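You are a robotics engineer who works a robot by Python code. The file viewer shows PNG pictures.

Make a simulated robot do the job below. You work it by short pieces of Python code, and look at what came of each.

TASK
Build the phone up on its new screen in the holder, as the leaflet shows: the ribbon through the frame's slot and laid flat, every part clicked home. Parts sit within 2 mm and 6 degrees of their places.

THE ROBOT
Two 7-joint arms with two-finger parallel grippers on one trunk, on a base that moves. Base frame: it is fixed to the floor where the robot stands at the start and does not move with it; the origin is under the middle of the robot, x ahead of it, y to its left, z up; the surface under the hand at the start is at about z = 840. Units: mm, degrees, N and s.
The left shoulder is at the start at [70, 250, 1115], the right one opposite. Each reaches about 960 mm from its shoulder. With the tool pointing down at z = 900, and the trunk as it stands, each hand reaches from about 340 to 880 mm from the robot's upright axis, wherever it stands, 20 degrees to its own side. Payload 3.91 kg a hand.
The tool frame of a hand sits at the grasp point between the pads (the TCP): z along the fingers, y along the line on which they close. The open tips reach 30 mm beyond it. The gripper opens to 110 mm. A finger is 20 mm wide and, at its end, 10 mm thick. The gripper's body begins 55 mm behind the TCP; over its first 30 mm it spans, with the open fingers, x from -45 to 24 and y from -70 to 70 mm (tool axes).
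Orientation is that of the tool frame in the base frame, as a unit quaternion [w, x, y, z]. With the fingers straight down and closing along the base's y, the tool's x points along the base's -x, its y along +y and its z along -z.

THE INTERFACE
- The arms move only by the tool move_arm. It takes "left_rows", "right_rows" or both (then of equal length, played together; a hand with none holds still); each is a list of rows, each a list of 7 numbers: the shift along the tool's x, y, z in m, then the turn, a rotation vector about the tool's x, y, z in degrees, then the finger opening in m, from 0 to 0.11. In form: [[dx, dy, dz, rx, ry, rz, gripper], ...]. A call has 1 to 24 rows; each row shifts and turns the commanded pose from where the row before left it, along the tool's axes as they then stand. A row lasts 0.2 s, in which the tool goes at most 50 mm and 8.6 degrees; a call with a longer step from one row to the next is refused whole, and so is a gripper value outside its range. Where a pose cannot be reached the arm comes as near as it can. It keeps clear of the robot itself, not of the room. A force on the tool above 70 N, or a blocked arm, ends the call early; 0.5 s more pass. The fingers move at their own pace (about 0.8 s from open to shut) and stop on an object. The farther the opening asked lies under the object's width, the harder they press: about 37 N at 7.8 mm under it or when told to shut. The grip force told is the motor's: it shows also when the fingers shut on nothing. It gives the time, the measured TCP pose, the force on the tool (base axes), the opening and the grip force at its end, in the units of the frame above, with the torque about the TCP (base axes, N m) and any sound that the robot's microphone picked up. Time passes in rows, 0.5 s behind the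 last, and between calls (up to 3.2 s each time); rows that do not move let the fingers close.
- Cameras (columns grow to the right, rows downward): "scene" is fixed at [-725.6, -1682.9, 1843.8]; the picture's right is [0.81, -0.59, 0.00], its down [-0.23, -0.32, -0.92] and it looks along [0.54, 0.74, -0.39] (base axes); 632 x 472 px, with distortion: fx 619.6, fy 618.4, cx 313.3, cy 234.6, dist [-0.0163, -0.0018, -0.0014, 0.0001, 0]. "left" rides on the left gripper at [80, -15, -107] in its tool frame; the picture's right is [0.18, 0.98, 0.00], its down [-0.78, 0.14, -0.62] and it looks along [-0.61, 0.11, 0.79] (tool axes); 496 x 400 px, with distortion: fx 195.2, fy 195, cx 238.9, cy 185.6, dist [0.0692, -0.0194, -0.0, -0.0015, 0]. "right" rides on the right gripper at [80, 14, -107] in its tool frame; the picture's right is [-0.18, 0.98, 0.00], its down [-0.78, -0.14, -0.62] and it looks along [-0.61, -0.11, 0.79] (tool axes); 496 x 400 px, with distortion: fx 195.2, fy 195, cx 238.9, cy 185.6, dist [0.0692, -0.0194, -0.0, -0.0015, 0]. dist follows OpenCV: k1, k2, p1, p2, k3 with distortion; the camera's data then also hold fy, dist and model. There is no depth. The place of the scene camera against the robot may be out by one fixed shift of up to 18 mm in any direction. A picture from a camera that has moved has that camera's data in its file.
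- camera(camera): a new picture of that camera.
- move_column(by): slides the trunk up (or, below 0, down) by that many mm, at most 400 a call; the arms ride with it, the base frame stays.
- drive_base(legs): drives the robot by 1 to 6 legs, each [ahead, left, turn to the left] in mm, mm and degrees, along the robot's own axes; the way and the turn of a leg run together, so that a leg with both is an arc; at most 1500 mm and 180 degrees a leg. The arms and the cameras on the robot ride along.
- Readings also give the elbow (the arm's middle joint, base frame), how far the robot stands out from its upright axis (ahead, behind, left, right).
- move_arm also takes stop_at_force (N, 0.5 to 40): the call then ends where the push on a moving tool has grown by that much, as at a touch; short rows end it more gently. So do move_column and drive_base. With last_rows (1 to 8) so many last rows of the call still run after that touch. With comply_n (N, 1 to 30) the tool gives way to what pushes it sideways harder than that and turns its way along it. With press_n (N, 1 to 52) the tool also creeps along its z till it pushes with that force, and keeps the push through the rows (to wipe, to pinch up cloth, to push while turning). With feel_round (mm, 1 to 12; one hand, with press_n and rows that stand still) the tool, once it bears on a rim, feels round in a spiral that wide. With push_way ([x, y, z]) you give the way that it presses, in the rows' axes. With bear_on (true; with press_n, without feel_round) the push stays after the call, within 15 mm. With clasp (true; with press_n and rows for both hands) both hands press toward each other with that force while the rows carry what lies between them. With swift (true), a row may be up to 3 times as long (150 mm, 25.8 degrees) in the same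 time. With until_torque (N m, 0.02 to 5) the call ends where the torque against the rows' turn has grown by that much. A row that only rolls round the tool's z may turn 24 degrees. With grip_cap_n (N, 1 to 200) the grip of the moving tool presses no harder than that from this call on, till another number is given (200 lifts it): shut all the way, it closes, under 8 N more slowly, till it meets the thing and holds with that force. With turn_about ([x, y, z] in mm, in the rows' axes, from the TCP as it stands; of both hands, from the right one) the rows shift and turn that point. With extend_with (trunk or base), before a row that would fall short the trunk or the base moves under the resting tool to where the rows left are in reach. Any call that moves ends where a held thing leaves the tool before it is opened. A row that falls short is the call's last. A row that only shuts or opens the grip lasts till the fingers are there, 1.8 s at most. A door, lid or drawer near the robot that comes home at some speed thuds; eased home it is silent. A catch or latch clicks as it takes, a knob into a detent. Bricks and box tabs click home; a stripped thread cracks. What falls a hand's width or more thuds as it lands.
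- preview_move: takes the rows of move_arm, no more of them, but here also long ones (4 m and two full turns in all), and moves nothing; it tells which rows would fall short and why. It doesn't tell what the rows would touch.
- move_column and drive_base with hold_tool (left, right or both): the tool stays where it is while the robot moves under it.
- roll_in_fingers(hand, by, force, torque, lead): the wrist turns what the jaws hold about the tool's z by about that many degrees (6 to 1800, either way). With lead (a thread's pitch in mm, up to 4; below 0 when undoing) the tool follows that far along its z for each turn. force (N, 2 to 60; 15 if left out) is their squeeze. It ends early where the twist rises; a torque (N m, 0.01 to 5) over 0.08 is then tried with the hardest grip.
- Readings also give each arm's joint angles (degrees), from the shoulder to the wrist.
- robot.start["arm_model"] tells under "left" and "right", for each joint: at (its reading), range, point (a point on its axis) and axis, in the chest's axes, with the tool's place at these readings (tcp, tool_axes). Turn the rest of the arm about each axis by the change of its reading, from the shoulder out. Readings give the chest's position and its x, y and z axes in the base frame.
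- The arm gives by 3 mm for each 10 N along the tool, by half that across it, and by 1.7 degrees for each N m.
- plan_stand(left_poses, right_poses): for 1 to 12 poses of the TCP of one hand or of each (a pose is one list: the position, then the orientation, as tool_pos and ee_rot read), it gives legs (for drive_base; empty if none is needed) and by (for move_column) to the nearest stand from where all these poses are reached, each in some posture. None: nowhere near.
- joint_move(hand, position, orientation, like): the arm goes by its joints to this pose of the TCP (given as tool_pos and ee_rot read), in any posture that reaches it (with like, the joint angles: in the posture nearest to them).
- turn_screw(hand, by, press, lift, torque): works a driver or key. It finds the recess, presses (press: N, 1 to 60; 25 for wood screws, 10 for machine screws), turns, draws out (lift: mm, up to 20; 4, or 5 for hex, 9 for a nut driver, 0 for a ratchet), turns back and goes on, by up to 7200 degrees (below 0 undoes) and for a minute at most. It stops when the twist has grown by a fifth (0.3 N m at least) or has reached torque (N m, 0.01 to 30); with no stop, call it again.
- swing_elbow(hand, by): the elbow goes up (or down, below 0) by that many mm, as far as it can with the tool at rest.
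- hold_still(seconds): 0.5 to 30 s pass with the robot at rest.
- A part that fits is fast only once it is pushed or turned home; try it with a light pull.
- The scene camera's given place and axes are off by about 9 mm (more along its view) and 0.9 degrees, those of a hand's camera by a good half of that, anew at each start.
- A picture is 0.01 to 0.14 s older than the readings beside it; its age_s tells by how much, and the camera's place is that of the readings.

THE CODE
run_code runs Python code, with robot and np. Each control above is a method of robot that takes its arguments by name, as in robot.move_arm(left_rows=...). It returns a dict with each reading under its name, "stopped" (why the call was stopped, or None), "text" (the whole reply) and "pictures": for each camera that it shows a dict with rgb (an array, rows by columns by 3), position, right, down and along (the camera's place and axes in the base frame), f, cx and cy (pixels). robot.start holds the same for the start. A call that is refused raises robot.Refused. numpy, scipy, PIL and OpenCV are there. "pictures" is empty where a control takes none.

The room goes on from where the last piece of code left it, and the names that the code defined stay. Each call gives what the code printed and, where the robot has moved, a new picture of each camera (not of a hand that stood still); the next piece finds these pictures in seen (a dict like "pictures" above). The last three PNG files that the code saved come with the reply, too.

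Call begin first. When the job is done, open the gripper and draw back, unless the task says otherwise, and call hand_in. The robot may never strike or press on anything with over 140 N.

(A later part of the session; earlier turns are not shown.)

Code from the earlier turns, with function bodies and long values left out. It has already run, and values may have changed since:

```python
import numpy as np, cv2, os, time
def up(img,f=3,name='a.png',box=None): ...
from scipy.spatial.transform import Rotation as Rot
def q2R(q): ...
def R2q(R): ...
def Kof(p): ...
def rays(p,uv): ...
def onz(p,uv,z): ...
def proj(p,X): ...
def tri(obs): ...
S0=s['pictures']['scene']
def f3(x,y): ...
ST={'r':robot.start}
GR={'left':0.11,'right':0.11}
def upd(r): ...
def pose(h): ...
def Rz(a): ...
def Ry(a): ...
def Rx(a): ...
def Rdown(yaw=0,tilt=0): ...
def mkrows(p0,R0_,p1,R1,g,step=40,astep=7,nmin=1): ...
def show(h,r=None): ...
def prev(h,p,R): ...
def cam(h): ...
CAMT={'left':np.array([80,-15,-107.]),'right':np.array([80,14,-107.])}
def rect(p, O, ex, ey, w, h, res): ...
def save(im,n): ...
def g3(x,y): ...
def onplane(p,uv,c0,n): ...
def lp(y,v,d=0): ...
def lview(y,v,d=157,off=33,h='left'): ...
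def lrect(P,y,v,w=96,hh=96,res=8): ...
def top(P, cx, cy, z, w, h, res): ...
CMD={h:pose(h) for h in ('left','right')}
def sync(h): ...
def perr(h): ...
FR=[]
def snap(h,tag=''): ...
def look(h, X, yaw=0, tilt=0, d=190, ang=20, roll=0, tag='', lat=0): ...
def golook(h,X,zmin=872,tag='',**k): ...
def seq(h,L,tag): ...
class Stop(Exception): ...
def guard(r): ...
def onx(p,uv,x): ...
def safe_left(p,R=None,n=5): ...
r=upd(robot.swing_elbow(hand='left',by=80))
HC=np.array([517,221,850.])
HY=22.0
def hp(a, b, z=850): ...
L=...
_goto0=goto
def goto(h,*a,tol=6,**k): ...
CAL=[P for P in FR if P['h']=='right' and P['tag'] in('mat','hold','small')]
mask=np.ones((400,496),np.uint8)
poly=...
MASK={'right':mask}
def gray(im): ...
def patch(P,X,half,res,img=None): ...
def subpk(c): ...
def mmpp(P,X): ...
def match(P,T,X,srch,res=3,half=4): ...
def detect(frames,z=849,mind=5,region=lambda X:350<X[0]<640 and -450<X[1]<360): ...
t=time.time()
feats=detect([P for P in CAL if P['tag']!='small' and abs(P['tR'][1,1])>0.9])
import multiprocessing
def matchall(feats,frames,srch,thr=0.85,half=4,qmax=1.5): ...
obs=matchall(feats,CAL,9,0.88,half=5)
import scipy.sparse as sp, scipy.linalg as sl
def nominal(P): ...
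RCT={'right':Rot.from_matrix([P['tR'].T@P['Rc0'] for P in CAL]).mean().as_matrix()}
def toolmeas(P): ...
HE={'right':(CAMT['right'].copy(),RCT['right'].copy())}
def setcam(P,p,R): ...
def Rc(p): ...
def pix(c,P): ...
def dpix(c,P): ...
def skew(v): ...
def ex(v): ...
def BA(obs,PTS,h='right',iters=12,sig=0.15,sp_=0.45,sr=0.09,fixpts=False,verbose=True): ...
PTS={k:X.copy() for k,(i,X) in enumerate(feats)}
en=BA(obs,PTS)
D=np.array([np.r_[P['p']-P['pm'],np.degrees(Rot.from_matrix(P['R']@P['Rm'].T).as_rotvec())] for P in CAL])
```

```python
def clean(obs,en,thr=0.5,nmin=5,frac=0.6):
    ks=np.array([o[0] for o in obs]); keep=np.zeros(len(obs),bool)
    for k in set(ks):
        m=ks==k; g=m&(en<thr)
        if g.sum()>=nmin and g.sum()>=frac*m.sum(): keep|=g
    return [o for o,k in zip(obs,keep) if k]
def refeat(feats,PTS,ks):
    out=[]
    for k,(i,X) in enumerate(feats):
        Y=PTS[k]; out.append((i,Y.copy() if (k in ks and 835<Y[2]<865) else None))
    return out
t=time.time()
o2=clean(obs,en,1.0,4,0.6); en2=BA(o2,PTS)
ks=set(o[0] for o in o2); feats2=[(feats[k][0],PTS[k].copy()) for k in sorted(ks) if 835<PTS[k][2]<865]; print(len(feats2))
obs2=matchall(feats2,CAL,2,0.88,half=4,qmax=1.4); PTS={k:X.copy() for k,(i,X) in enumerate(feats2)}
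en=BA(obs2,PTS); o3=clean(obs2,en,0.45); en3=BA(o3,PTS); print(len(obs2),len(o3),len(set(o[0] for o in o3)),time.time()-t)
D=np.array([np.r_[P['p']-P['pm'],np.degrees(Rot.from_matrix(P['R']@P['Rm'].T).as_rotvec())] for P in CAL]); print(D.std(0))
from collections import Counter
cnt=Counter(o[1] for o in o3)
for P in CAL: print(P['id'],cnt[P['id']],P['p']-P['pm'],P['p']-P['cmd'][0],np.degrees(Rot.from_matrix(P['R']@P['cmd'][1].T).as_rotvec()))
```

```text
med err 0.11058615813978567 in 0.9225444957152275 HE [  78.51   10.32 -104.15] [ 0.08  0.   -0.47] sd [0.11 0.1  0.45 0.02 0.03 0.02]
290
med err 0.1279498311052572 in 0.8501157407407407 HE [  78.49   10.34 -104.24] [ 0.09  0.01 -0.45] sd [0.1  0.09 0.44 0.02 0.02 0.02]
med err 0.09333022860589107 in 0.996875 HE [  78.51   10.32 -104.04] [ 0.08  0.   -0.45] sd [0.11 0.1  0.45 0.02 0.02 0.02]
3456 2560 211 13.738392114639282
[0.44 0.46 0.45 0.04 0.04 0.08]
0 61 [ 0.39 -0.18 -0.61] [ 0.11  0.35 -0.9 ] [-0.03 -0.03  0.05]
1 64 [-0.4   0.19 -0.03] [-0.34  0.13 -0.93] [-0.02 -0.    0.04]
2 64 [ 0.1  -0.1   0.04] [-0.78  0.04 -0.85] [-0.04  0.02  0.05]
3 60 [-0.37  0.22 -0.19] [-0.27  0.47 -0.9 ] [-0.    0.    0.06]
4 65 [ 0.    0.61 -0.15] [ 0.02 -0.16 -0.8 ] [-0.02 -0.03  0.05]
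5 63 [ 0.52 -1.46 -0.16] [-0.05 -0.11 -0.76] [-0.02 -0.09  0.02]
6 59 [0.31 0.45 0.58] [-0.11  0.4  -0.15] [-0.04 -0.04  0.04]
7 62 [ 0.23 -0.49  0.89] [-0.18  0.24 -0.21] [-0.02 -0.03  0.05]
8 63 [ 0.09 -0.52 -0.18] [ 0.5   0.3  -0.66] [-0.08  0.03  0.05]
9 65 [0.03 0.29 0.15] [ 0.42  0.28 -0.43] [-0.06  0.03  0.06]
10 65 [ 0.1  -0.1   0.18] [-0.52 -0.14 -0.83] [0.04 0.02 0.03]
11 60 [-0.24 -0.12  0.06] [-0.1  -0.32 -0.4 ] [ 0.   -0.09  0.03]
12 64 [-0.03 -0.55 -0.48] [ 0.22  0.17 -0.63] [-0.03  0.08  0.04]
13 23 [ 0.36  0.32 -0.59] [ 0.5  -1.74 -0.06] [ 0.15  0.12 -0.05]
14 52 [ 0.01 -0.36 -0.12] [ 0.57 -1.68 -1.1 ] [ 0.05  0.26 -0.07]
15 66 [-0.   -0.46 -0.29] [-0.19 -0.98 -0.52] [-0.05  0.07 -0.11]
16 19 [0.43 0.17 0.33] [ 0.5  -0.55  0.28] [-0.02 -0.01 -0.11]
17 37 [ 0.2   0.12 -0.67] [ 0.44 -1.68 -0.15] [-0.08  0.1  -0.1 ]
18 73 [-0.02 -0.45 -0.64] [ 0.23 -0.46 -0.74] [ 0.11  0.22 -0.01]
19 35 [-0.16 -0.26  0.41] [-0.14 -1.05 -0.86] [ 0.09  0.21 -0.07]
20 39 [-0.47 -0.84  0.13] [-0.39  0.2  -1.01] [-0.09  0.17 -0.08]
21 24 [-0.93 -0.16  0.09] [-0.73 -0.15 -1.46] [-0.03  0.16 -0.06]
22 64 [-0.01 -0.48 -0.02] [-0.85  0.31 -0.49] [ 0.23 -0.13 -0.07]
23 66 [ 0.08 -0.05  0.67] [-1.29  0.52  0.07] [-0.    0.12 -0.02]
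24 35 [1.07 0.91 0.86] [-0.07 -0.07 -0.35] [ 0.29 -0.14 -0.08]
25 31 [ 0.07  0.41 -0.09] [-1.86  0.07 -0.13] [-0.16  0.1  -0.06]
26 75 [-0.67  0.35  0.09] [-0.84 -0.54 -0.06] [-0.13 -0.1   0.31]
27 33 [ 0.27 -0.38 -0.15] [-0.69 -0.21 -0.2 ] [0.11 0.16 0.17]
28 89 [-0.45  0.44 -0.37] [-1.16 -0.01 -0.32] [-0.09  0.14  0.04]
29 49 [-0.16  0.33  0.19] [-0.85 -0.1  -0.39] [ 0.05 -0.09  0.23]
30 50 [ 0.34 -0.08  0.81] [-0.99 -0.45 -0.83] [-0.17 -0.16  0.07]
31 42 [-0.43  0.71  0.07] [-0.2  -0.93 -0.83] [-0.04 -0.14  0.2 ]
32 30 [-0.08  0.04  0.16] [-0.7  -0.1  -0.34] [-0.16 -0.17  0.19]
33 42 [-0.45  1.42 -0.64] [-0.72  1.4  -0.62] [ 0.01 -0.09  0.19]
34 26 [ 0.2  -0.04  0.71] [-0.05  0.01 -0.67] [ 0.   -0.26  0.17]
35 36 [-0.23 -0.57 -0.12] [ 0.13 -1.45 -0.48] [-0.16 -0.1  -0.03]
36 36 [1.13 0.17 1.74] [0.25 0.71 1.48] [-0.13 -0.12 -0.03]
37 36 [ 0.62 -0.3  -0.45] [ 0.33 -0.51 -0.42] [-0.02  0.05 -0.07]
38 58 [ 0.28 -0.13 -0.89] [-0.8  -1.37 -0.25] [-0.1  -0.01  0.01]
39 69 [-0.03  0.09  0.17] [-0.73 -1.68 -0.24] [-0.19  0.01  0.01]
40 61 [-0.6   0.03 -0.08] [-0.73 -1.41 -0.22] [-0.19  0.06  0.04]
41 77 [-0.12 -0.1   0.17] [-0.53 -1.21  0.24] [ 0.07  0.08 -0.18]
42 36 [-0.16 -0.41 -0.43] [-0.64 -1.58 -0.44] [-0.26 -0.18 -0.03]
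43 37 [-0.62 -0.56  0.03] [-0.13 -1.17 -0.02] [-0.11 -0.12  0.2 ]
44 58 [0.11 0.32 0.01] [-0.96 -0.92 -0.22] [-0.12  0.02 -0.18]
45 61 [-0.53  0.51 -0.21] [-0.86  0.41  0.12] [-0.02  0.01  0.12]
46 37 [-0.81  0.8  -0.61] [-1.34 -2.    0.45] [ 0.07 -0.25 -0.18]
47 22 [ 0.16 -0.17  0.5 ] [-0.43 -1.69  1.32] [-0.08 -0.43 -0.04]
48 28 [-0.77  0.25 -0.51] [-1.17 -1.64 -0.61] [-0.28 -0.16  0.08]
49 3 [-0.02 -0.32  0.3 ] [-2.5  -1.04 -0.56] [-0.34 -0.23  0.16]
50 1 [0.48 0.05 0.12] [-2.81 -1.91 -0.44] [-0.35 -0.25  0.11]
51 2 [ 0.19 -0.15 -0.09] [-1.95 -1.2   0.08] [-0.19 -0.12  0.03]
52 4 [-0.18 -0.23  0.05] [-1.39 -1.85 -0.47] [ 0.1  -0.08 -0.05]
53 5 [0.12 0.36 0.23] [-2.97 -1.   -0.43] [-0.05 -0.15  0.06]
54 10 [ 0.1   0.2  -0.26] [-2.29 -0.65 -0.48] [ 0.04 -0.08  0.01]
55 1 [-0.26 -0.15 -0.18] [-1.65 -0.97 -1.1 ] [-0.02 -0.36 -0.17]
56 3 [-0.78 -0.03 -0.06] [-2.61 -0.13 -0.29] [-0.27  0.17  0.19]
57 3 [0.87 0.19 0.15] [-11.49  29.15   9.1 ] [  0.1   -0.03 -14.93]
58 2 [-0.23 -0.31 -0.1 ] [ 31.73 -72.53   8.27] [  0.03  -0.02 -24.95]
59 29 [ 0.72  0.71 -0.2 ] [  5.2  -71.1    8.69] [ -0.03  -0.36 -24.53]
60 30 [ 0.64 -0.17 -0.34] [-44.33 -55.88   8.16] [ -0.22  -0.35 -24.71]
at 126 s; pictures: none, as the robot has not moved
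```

```python
MAPOBS=o3; MAPK=sorted(set(o[0] for o in o3)); MAPF=[(feats2[k][0],PTS[k].copy()) for k in MAPK]
def grid(c,z,w,h,res,yaw=0):
    u,v=np.meshgrid((np.arange(int(w*res))+.5)/res-w/2,(np.arange(int(h*res))+.5)/res-h/2)
    Rr=Rz(yaw); return np.array([c[0],c[1],z])+(-v)[...,None]*Rr[:,0]+(-u)[...,None]*Rr[:,1]
def samp(P,W,interp=cv2.INTER_CUBIC):
    uv=proj(P,W.reshape(-1,3)).reshape(W.shape[:-1]+(2,)).astype(np.float32)
    mk=P.get('mask',MASK.get(P['h']))
    m=cv2.remap(mk,uv[...,0],uv[...,1],cv2.INTER_NEAREST,borderValue=0) if mk is not None else np.ones(W.shape[:-1],np.uint8)
    return cv2.remap(P['rgb'].astype(np.float32),uv[...,0],uv[...,1],interp,borderMode=cv2.BORDER_REPLICATE),m
def fuse(frames,c,z,w,h,res,yaw=0,qmax=1.1,amax=40,med=False):
    W=grid(c,z,w,h,res,yaw); acc=0;ws=1e-9
    for P in frames:
        I,m=samp(P,W); d=W-P['position']; dist=np.linalg.norm(d,axis=-1); ca=-d[...,2]/dist
        wt=m*(ca>np.cos(np.radians(amax)))*(ca/dist*170)**8
        acc=acc+I*wt[...,None]; ws=ws+wt
    return acc/ws[...,None]
def ticks(im,c,w,h,res,step=10,col=(255,255,0),lab=True):
    im=np.clip(im,0,255).astype(np.uint8).copy()
    for y in np.arange(np.ceil((c[1]-w/2)/step)*step,c[1]+w/2,step):
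        u=int(round((c[1]+w/2-y)*res-.5)); cv2.line(im,(u,0),(u,8),col,1); cv2.line(im,(u,im.shape[0]-8),(u,im.shape[0]),col,1)
        if lab: cv2.putText(im,'%d'%y,(u-14,22),0,0.42,col,1)
    for x in np.arange(np.ceil((c[0]-h/2)/step)*step,c[0]+h/2,step):
        v=int(round((c[0]+h/2-x)*res-.5)); cv2.line(im,(0,v),(8,v),col,1); cv2.line(im,(im.shape[1]-8,v),(im.shape[1],v),col,1)
        if lab: cv2.putText(im,'%d'%x,(10,v+4),0,0.42,col,1)
    return im
MF=[P for P in CAL if P['tag']=='mat']
for name,c in (('a.png',(500,-70)),('b.png',(500,-320))):
    im=ticks(fuse(MF,c,849,280,260,5,amax=50),c,280,260,5,20)
    for i,X in MAPF:
        u=int((c[1]+140-X[1])*5);v=int((c[0]+130-X[0])*5)
        cv2.circle(im,(u,v),2,(255,0,0),-1); cv2.putText(im,'%.1f'%(X[2]-840),(u+2,v-2),0,0.36,(255,0,255),1)
    save(im,name)
```

```text
at 126 s; pictures: a.png, b.png
```

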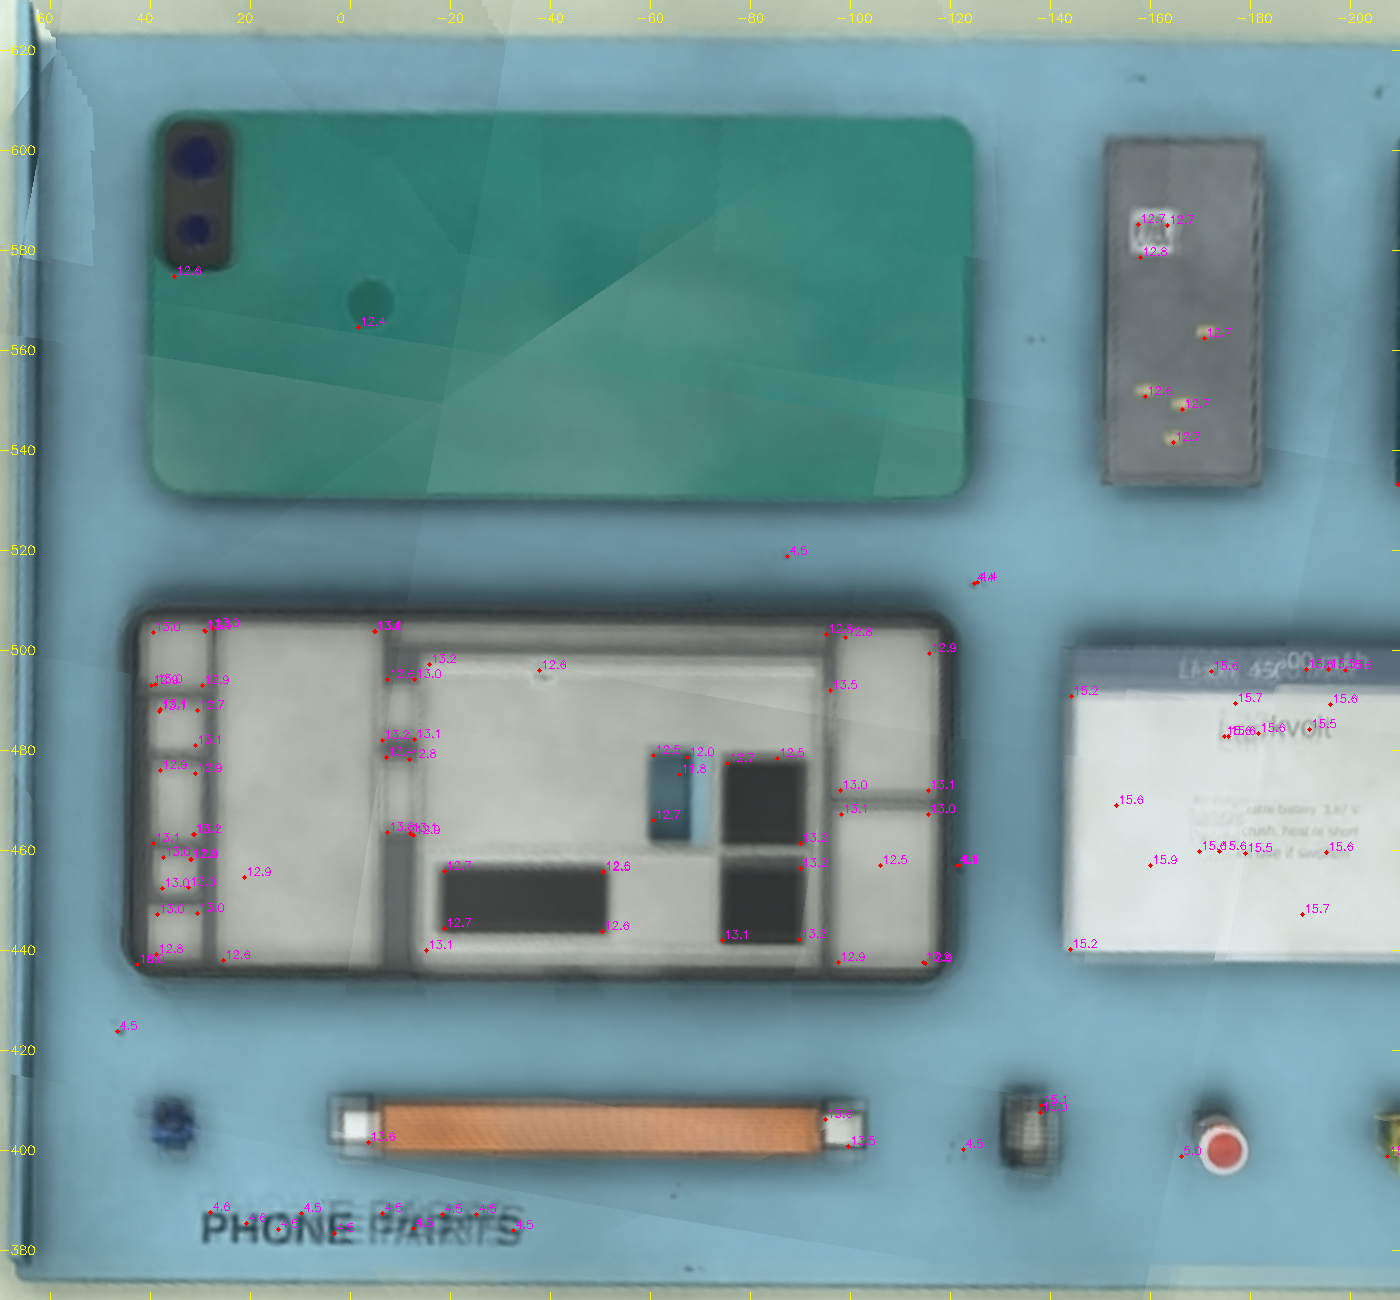

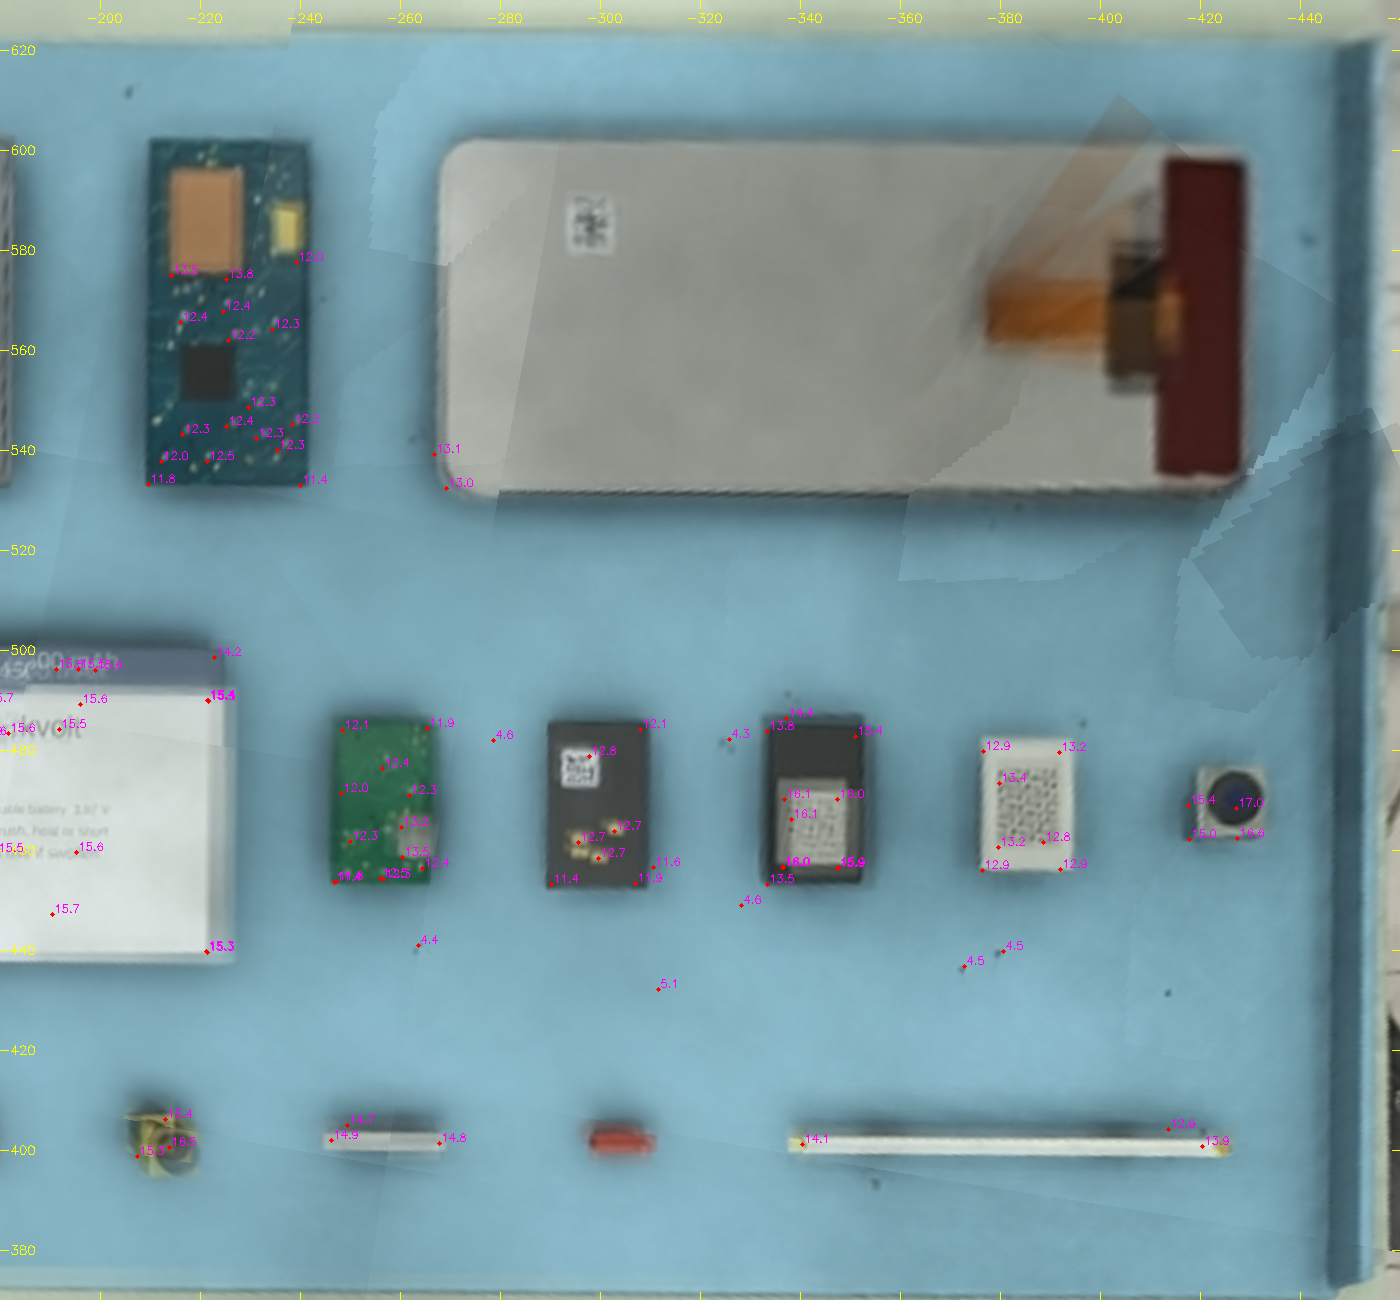

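```python
def lowpose(h,c,yaw,tilt):
    R=Rdown(yaw,tilt); return np.array(c,float)-R@HE[h][0],R
goto('right',[480,-60,980],Rdown(0,0),quiet=True)
for c in [(345,-20,890),(345,-140,890),(345,-260,890),(345,-400,890)]:
    p,R=lowpose('right',c,0,55); print(c,p,prev('right',p,R))
```

```text
(345, -20, 890) [475.25 -30.32 894.64] every row is in reach
(345, -140, 890) [ 475.25 -150.32  894.64] every row is in reach
(345, -260, 890) [ 475.25 -270.32  894.64] right hand would fall short: row 2 (row 2: joint 4 at its end (1 is at the shoulder); short by 33.0 mm and 8.0 degrees; the last pose is in reach with the trunk moved by 50.0 mm; with extend_with the robot looks for a place from which the rows are in reach)
(345, -400, 890) [ 475.25 -410.32  894.64] every row is in reach
at 127 s; pictures: scene, right
```

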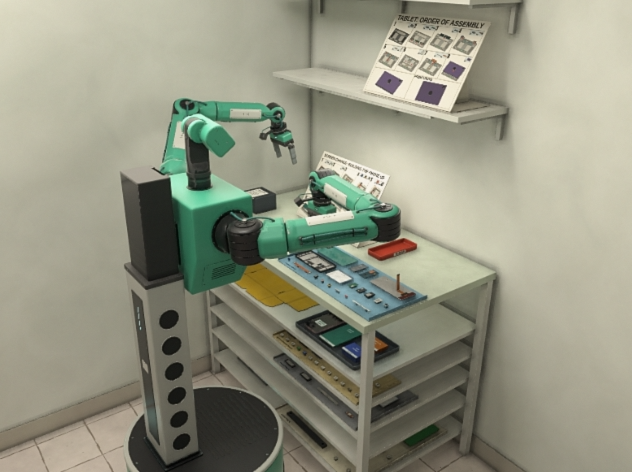

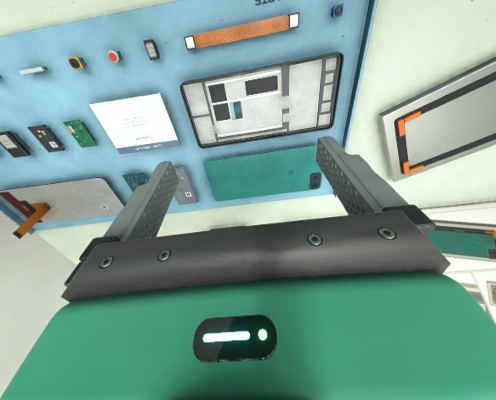

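```python
_snap0=snap
def snap(h,tag=''):
    P=_snap0(h,tag); nominal(P)
    if h in HE: P['pm'],P['Rm']=toolmeas(P); setcam(P,P['pm'].copy(),P['Rm'].copy())
    return P
def vcam(P,X,wmm,hmm,res,upv=(0,0,1)):
    X=np.array(X,float); a=X-P['position']; a/=np.linalg.norm(a); r_=np.cross(a,upv); r_/=np.linalg.norm(r_); d=np.cross(a,r_)
    return X-r_*wmm/2-d*hmm/2,r_,d
def view(P,X,wmm=100,hmm=60,res=12,upv=(0,0,1)):
    O,r_,d=vcam(P,X,wmm,hmm,res,upv); return rect(P,O,r_,d,wmm,hmm,res)
p,R=lowpose('right',(360,10,896),0,55)
goto('right',p+[0,0,30],R,quiet=True); goto('right',p,R,still=1); A1=snap('right','low')
p,R=lowpose('right',(360,-70,896),0,55); goto('right',p,R,still=1); A2=snap('right','low')
save(view(A1,(455,10,853),120,70),'a.png'); save(view(A2,(455,-70,853),120,70),'b.png')
print(ST['r']['right_elbow'])
```

```text
right p [489.7  -0.2 901.2] ypr [ -0.62 -54.77   0.45] F [-1.1, -0.2, 0.1] w 110.1 gf 0.1 stop None
right p [489.  -79.9 901.4] ypr [ -0.62 -54.77   0.45] F [-0.2, 0.2, 0.1] w 110.1 gf 0.0 stop None
[436.7, -409.5, 1152.0]
at 131 s; pictures: scene, right, a.png, b.png
```

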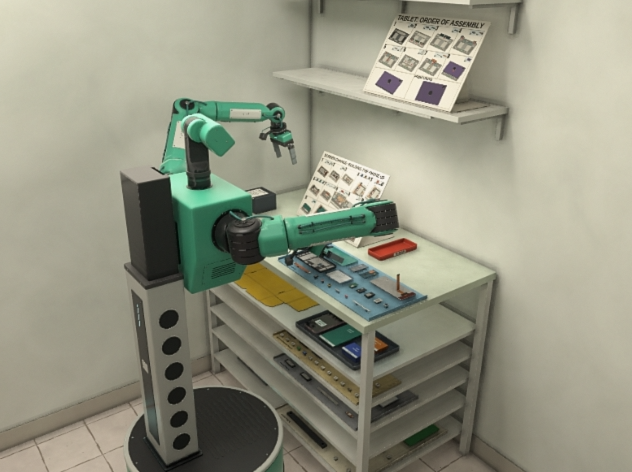

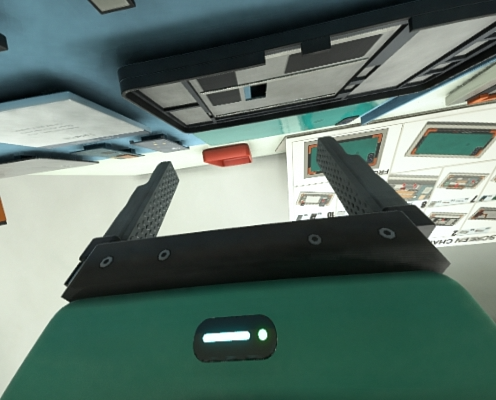

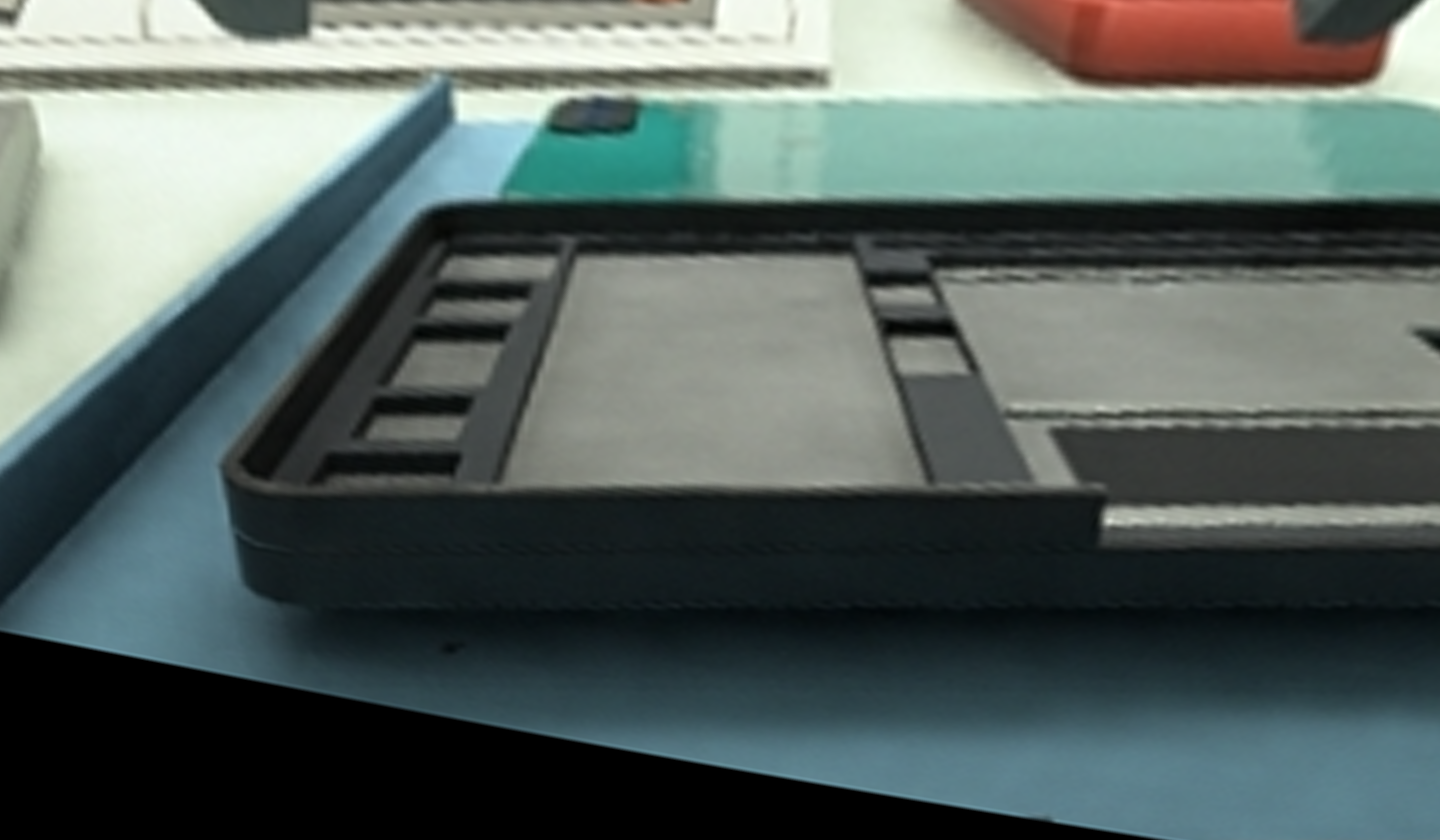

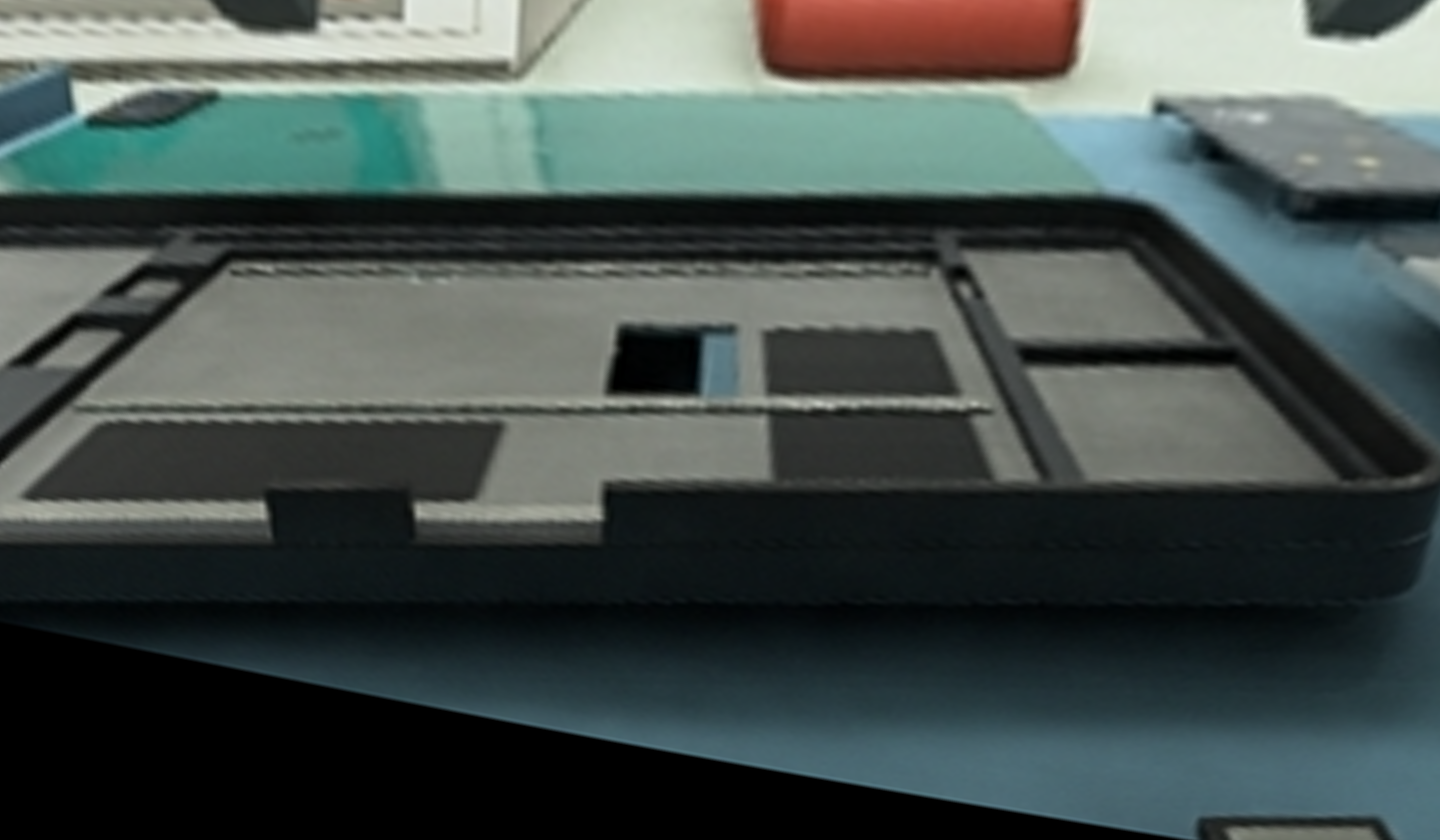

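```python
goto('right',CMD['right'][0]+[0,0,10],quiet=True)
r=upd(robot.move_column(by=80)); sync('right'); sync('left'); show('right'); print(r['stands out'])
LOW={}
for y in (-150,-230,-310,-390):
    p,R=lowpose('right',(352,y,900),0,42)
    t=prev('right',p,R)
    if 'every' not in t: print(y,t); continue
    goto('right',p+[0,0,15],R,quiet=True);goto('right',p,R,still=1); LOW[y]=snap('right','low'); print(ST['r']['right_elbow'])
save(np.vstack([view(LOW[-150],(403,-152,853),75,25,20),view(LOW[-230],(403,-233,853),75,25,20)]),'a.png')
save(np.vstack([view(LOW[-310],(403,-320,853),75,25,20),view(LOW[-390],(403,-395,853),75,25,20)]),'b.png')
save(np.vstack([view(LOW[-310],(468,-300,853),125,40,12),view(LOW[-390],(468,-385,853),125,40,12)]),'c.png')
```

```text
right p [489.6 -80.2 989.6] ypr [ -0.53 -54.51   0.53] F [-0.6, -0.4, 1.1] w 110.1 gf 0.0 stop None
[709.0, 290.0, 623.0, 488.0]
right p [ 481.5 -162.3  878.2] ypr [  0.34 -42.67  -0.87] F [-0.3, -2.7, 5.7] w 110.1 gf 0.0 stop None
[394.6, -484.6, 1195.5]
right p [ 482.1 -240.5  880.2] ypr [ -0.37 -42.56   0.64] F [0.1, 2.1, 5.0] w 110.1 gf 0.0 stop None
[300.9, -575.9, 1174.3]
right p [ 483.  -322.3  881.4] ypr [ -1.1  -42.92   0.93] F [5.1, -1.5, 10.6] w 110.0 gf 0.1 stop None
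perr [ 3.04 -1.98  6.18  0.67 -0.92 -0.48]
Traceback (most recent call last):
  File "code27", line 9, in <module>
    goto('right',p+[0,0,15],R,quiet=True);goto('right',p,R,still=1); LOW[y]=snap('right','low'); print(ST['r']['right_elbow'])
                                          ~~~~^^^^^^^^^^^^^^^^^^^^^
  File "code21", line 7, in goto
    print('perr',e); sync(h); raise Stop('not reached')
                              ^^^^^^^^^^^^^^^^^^^^^^^^^
Stop: not reached
at 139 s; pictures: scene, right, left
```

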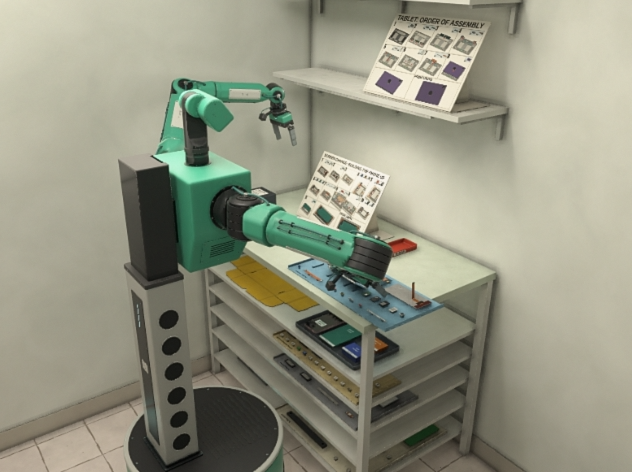

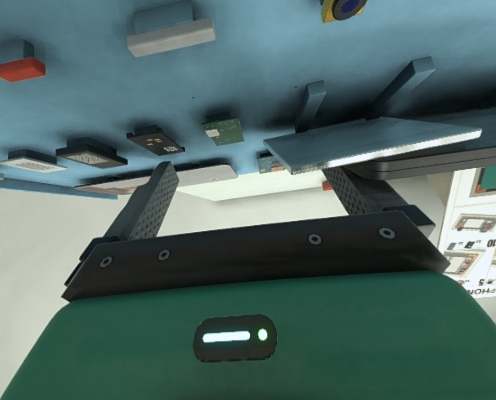

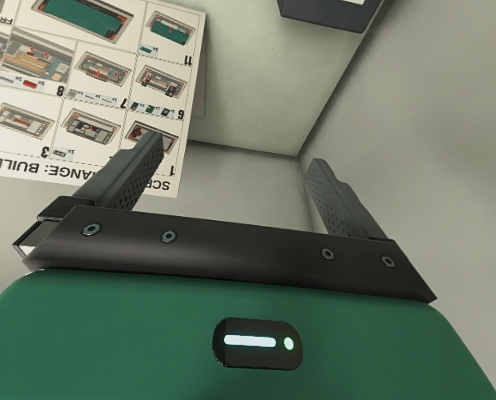

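```python
print(ST['r']['text'])
S=cam('scene'); P=snap('right','oops')
save(np.hstack([cv2.resize(x['rgb'][230:350,270:460],None,fx=4,fy=4,interpolation=cv2.INTER_CUBIC) for x in (S0,S)]),'a.png')
up(P['rgb'][::-1,::-1].copy(),3,'b.png',(0,150,496,400))
save(np.vstack([cv2.resize(LOW[y]['rgb'][::-1,::-1][170:400],None,fx=2,fy=2,interpolation=cv2.INTER_CUBIC) for y in LOW]),'c.png')
```

```text
time_s: 139.0
left_tool_pos: [680.3, 469.8, 1180.7]
left_ee_rot: [0.13, 0.001, 0.991, -0.001]
left_ft_force: [-0.1, 0.2, 0.2]
left_wrist_torque: [0.01, 0.0, -0.02]
left_gripper_width: 110.1
left_grasp_force: 0.0
left_joint angles: [139.1, 47.7, -144.1, 77.9, -60.8, 70.0, -165.9]
left_elbow: [260.5, 538.3, 1387.7]
right_tool_pos: [483.0, -322.3, 881.4]
right_ee_rot: [0.366, 0.006, 0.931, 0.004]
right_ft_force: [5.1, -1.5, 10.6]
right_wrist_torque: [0.62, -0.21, -0.27]
right_gripper_width: 110.0
right_grasp_force: 0.1
right_joint angles: [86.6, 73.0, -120.6, 134.6, -163.8, 58.0, -89.2]
right_elbow: [201.5, -627.2, 1170.5]
right joints allow a turn about the tool's z of: [280.0, -80.0]
trunk travel left (down, up): [-624.0, 316.0]
robot x, y, heading: [2.8, -0.3, -0.2]
stands out: [709.0, 290.0, 621.0, 704.0]
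chest position: [2.3, 0.4, 1188.6]
chest axes: [[1.0, 0.0, -0.003], [0.0, 1.0, -0.0006], [0.003, 0.0006, 1.0]]
stops so far: 6
at 139 s; pictures: a.png, b.png, c.png
```

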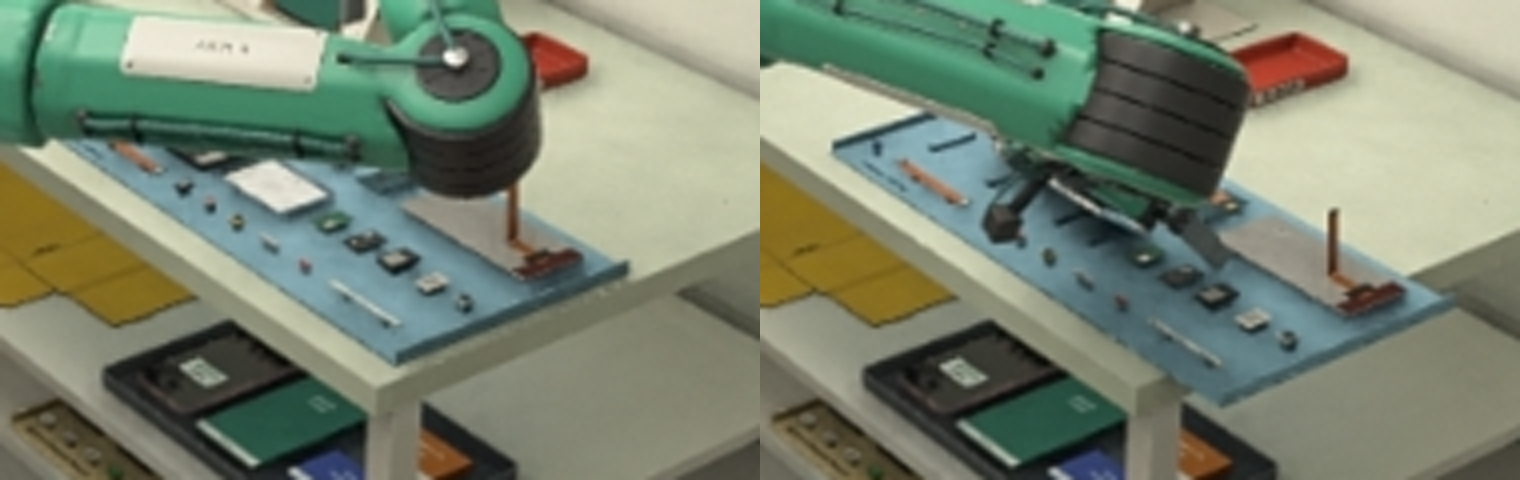

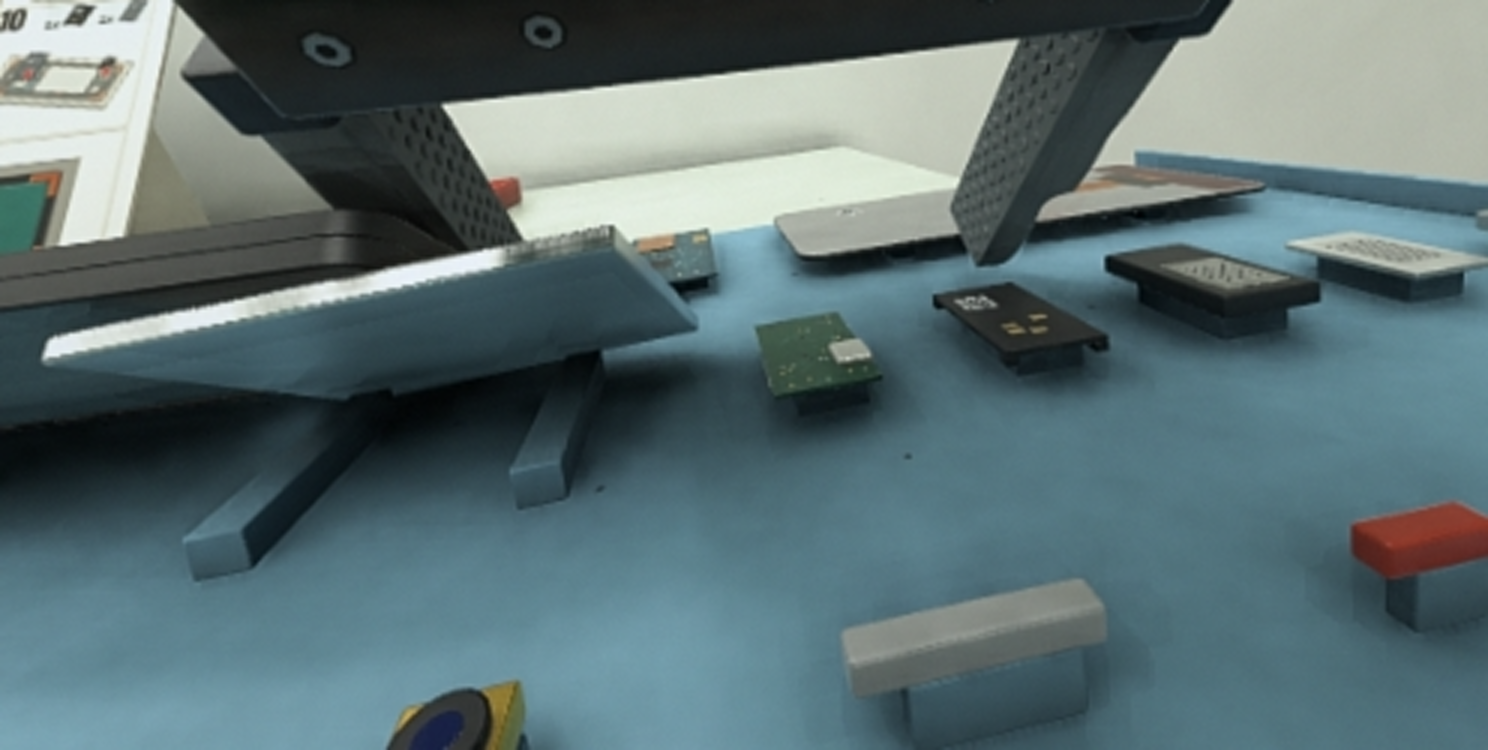

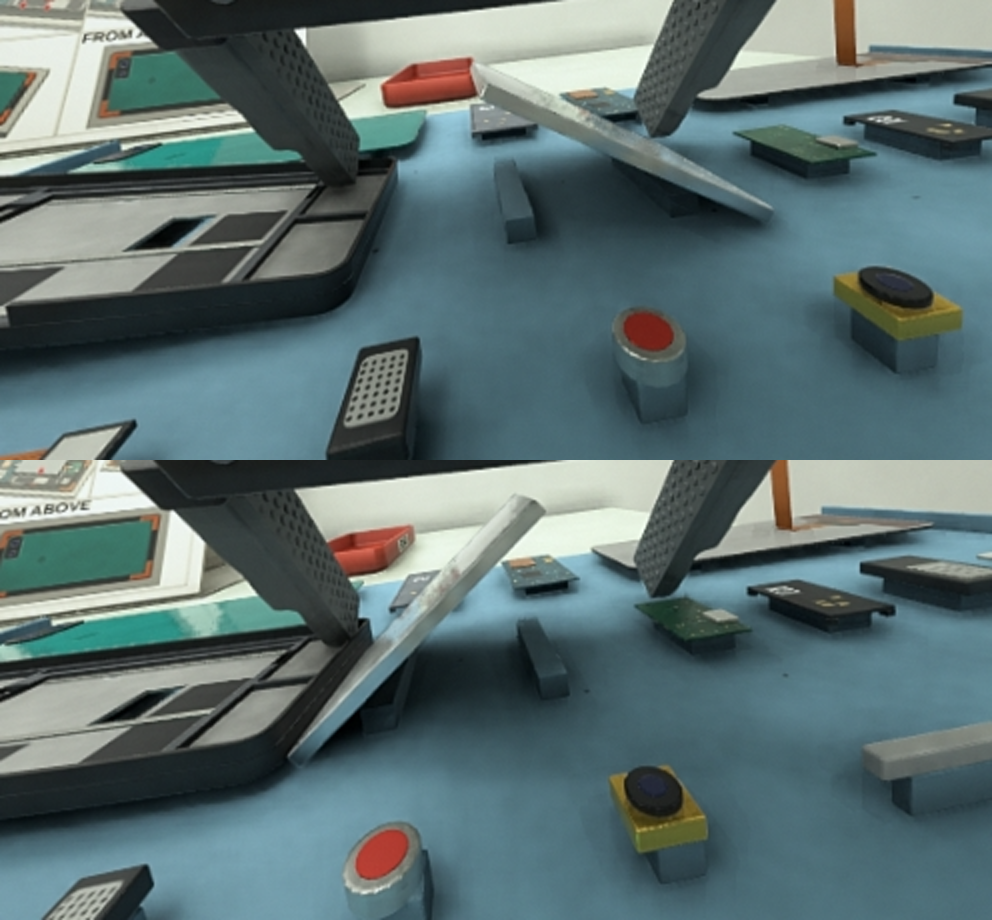

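```python
sync('right')
ims=[]
for dz in (6,8,10):
    goto('right',CMD['right'][0]+[0,0,dz],step=0.6,tol=10); ims.append(snap('right','oops'))
save(np.vstack([cv2.resize(x['rgb'][::-1,::-1][170:400],None,fx=2,fy=2,interpolation=cv2.INTER_CUBIC) for x in ims]),'c.png')
```

```text
right p [ 482.5 -322.1  883.5] ypr [ -0.61 -42.71   0.61] F [1.6, -0.5, 6.4] w 110.1 gf 0.1 stop None
right p [ 481.2 -322.3  890.3] ypr [  0.06 -42.31  -0.14] F [0.4, 0.4, 0.2] w 110.1 gf 0.1 stop None
right p [ 481.8 -321.2  899.1] ypr [  0.06 -42.31  -0.14] F [0.0, -0.4, -0.8] w 110.1 gf 0.1 stop None
at 148 s; pictures: scene, right, c.png
```

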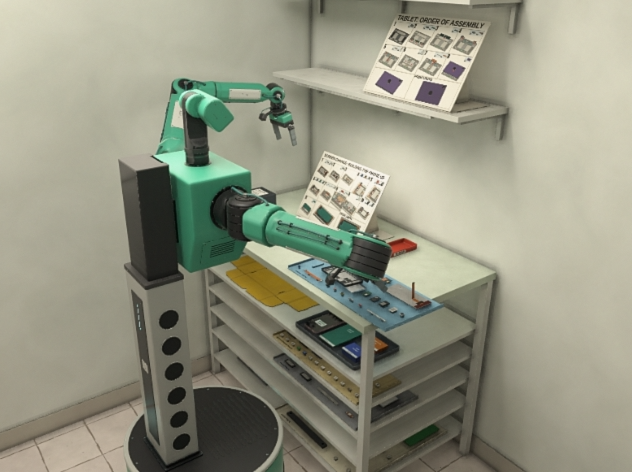

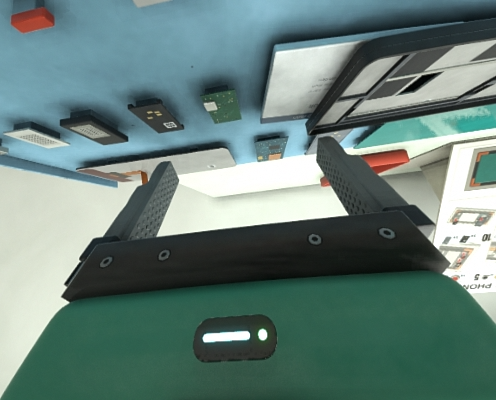

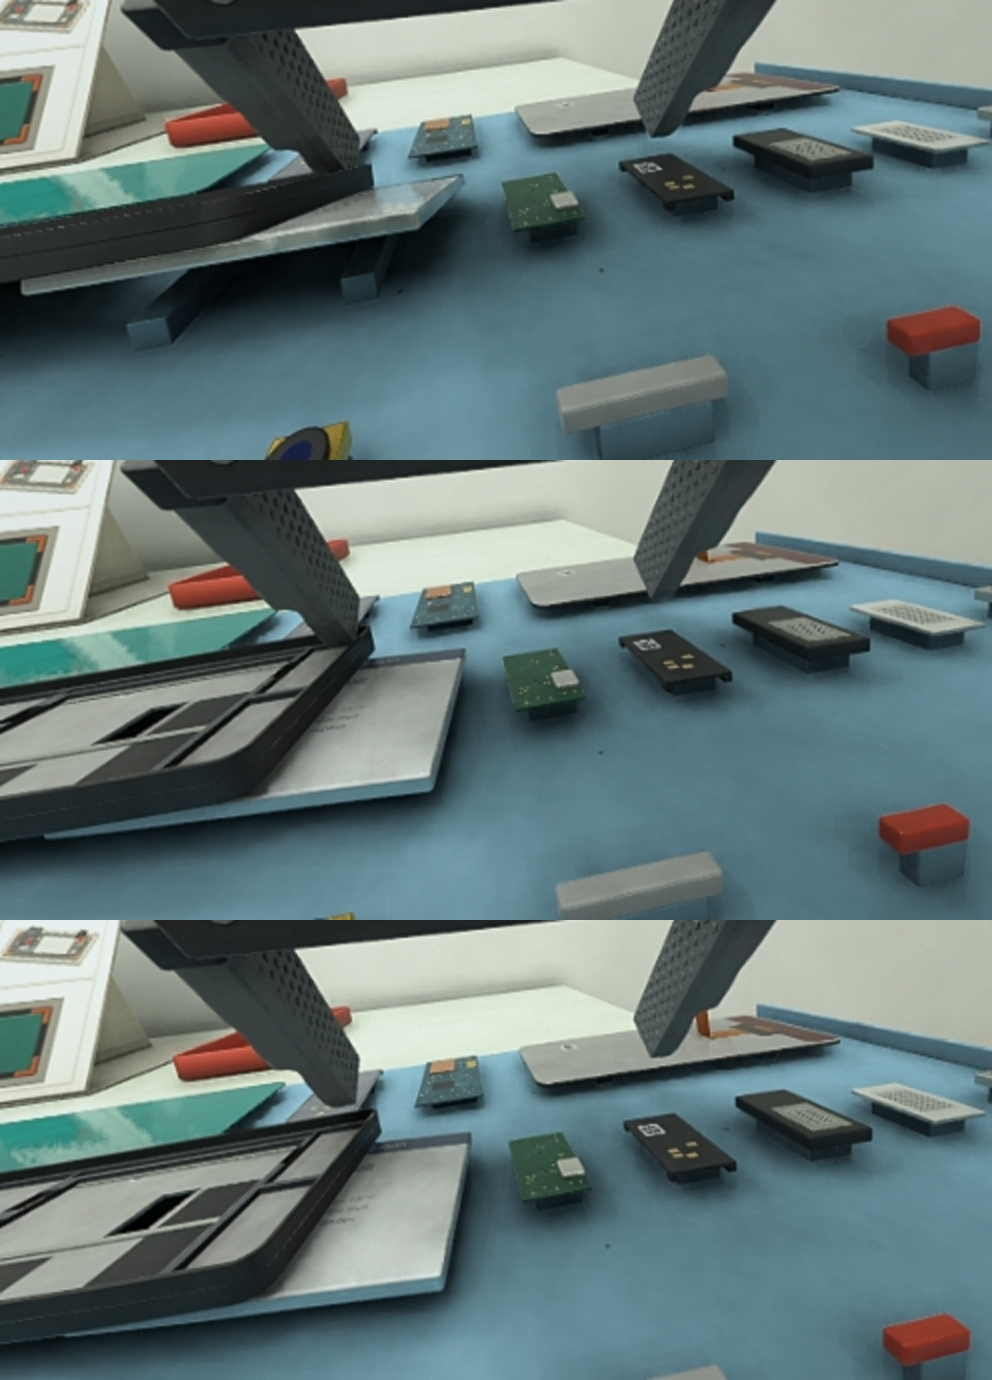

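```python
def lowest(h,p,R):
    w=GR[h]*500+10
    pts=[(sx*10,sy*w,30) for sx in(-1,1) for sy in(-1,1)]+[(sx,sy*72,-55) for sx in(-45,24) for sy in(-1,1)]
    z=min((p+R@np.array(q))[2] for q in pts)
    return min(z,(p+R@CAMT[h])[2]-15)
ZSAFE=874
_goto1=goto
def goto(h,p=None,R=None,low=False,**k):
    p0,R0_=CMD[h]; p1=p0 if p is None else np.array(p,float); R1=R0_ if R is None else R
    if not low:
        rv=Rot.from_matrix(R0_.T@R1).as_rotvec()
        zs=[lowest(h,p0+(p1-p0)*t,R0_@ex(rv*t)) for t in np.linspace(0,1,11)]
        upw=np.linalg.norm((p1-p0)[:2])<1 and p1[2]>=p0[2] and np.linalg.norm(rv)<0.01
        if min(zs)<ZSAFE and not upw: raise Stop('too low: %.1f'%min(zs))
    r=_goto1(h,p,R,**k)
    if not low and np.linalg.norm(r[h+'_ft_force'])>4: show(h); raise Stop('unexpected force')
    return r
goto('right',CMD['right'][0]+[0,0,70],step=15)
goto('right',[480,-250,1010],Rdown(0,0),step=25,still=1); P=snap('right','after')
save(ticks(top(P,500,-260,852,600,300,2.5),(500,-260),600,300,2.5,20),'a.png')
```

```text
right p [ 481.3 -319.7  970.3] ypr [  0.06 -42.31  -0.14] F [0.1, -0.6, 0.7] w 110.1 gf 0.1 stop None
right p [ 479.1 -249.5 1002.1] ypr [ 0.46  0.46 -0.8 ] F [0.1, -0.4, 0.7] w 110.1 gf 0.1 stop None
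perr [-0.9   0.5  -7.9  -0.8   0.46  0.46]
Traceback (most recent call last):
  File "code30", line 20, in <module>
    goto('right',[480,-250,1010],Rdown(0,0),step=25,still=1); P=snap('right','after')
    ~~~~^^^^^^^^^^^^^^^^^^^^^^^^^^^^^^^^^^^^^^^^^^^^^^^^^^^^
  File "code30", line 16, in goto
    r=_goto1(h,p,R,**k)
  File "code21", line 7, in goto
    print('perr',e); sync(h); raise Stop('not reached')
                              ^^^^^^^^^^^^^^^^^^^^^^^^^
Stop: not reached
at 152 s; pictures: scene, right
```

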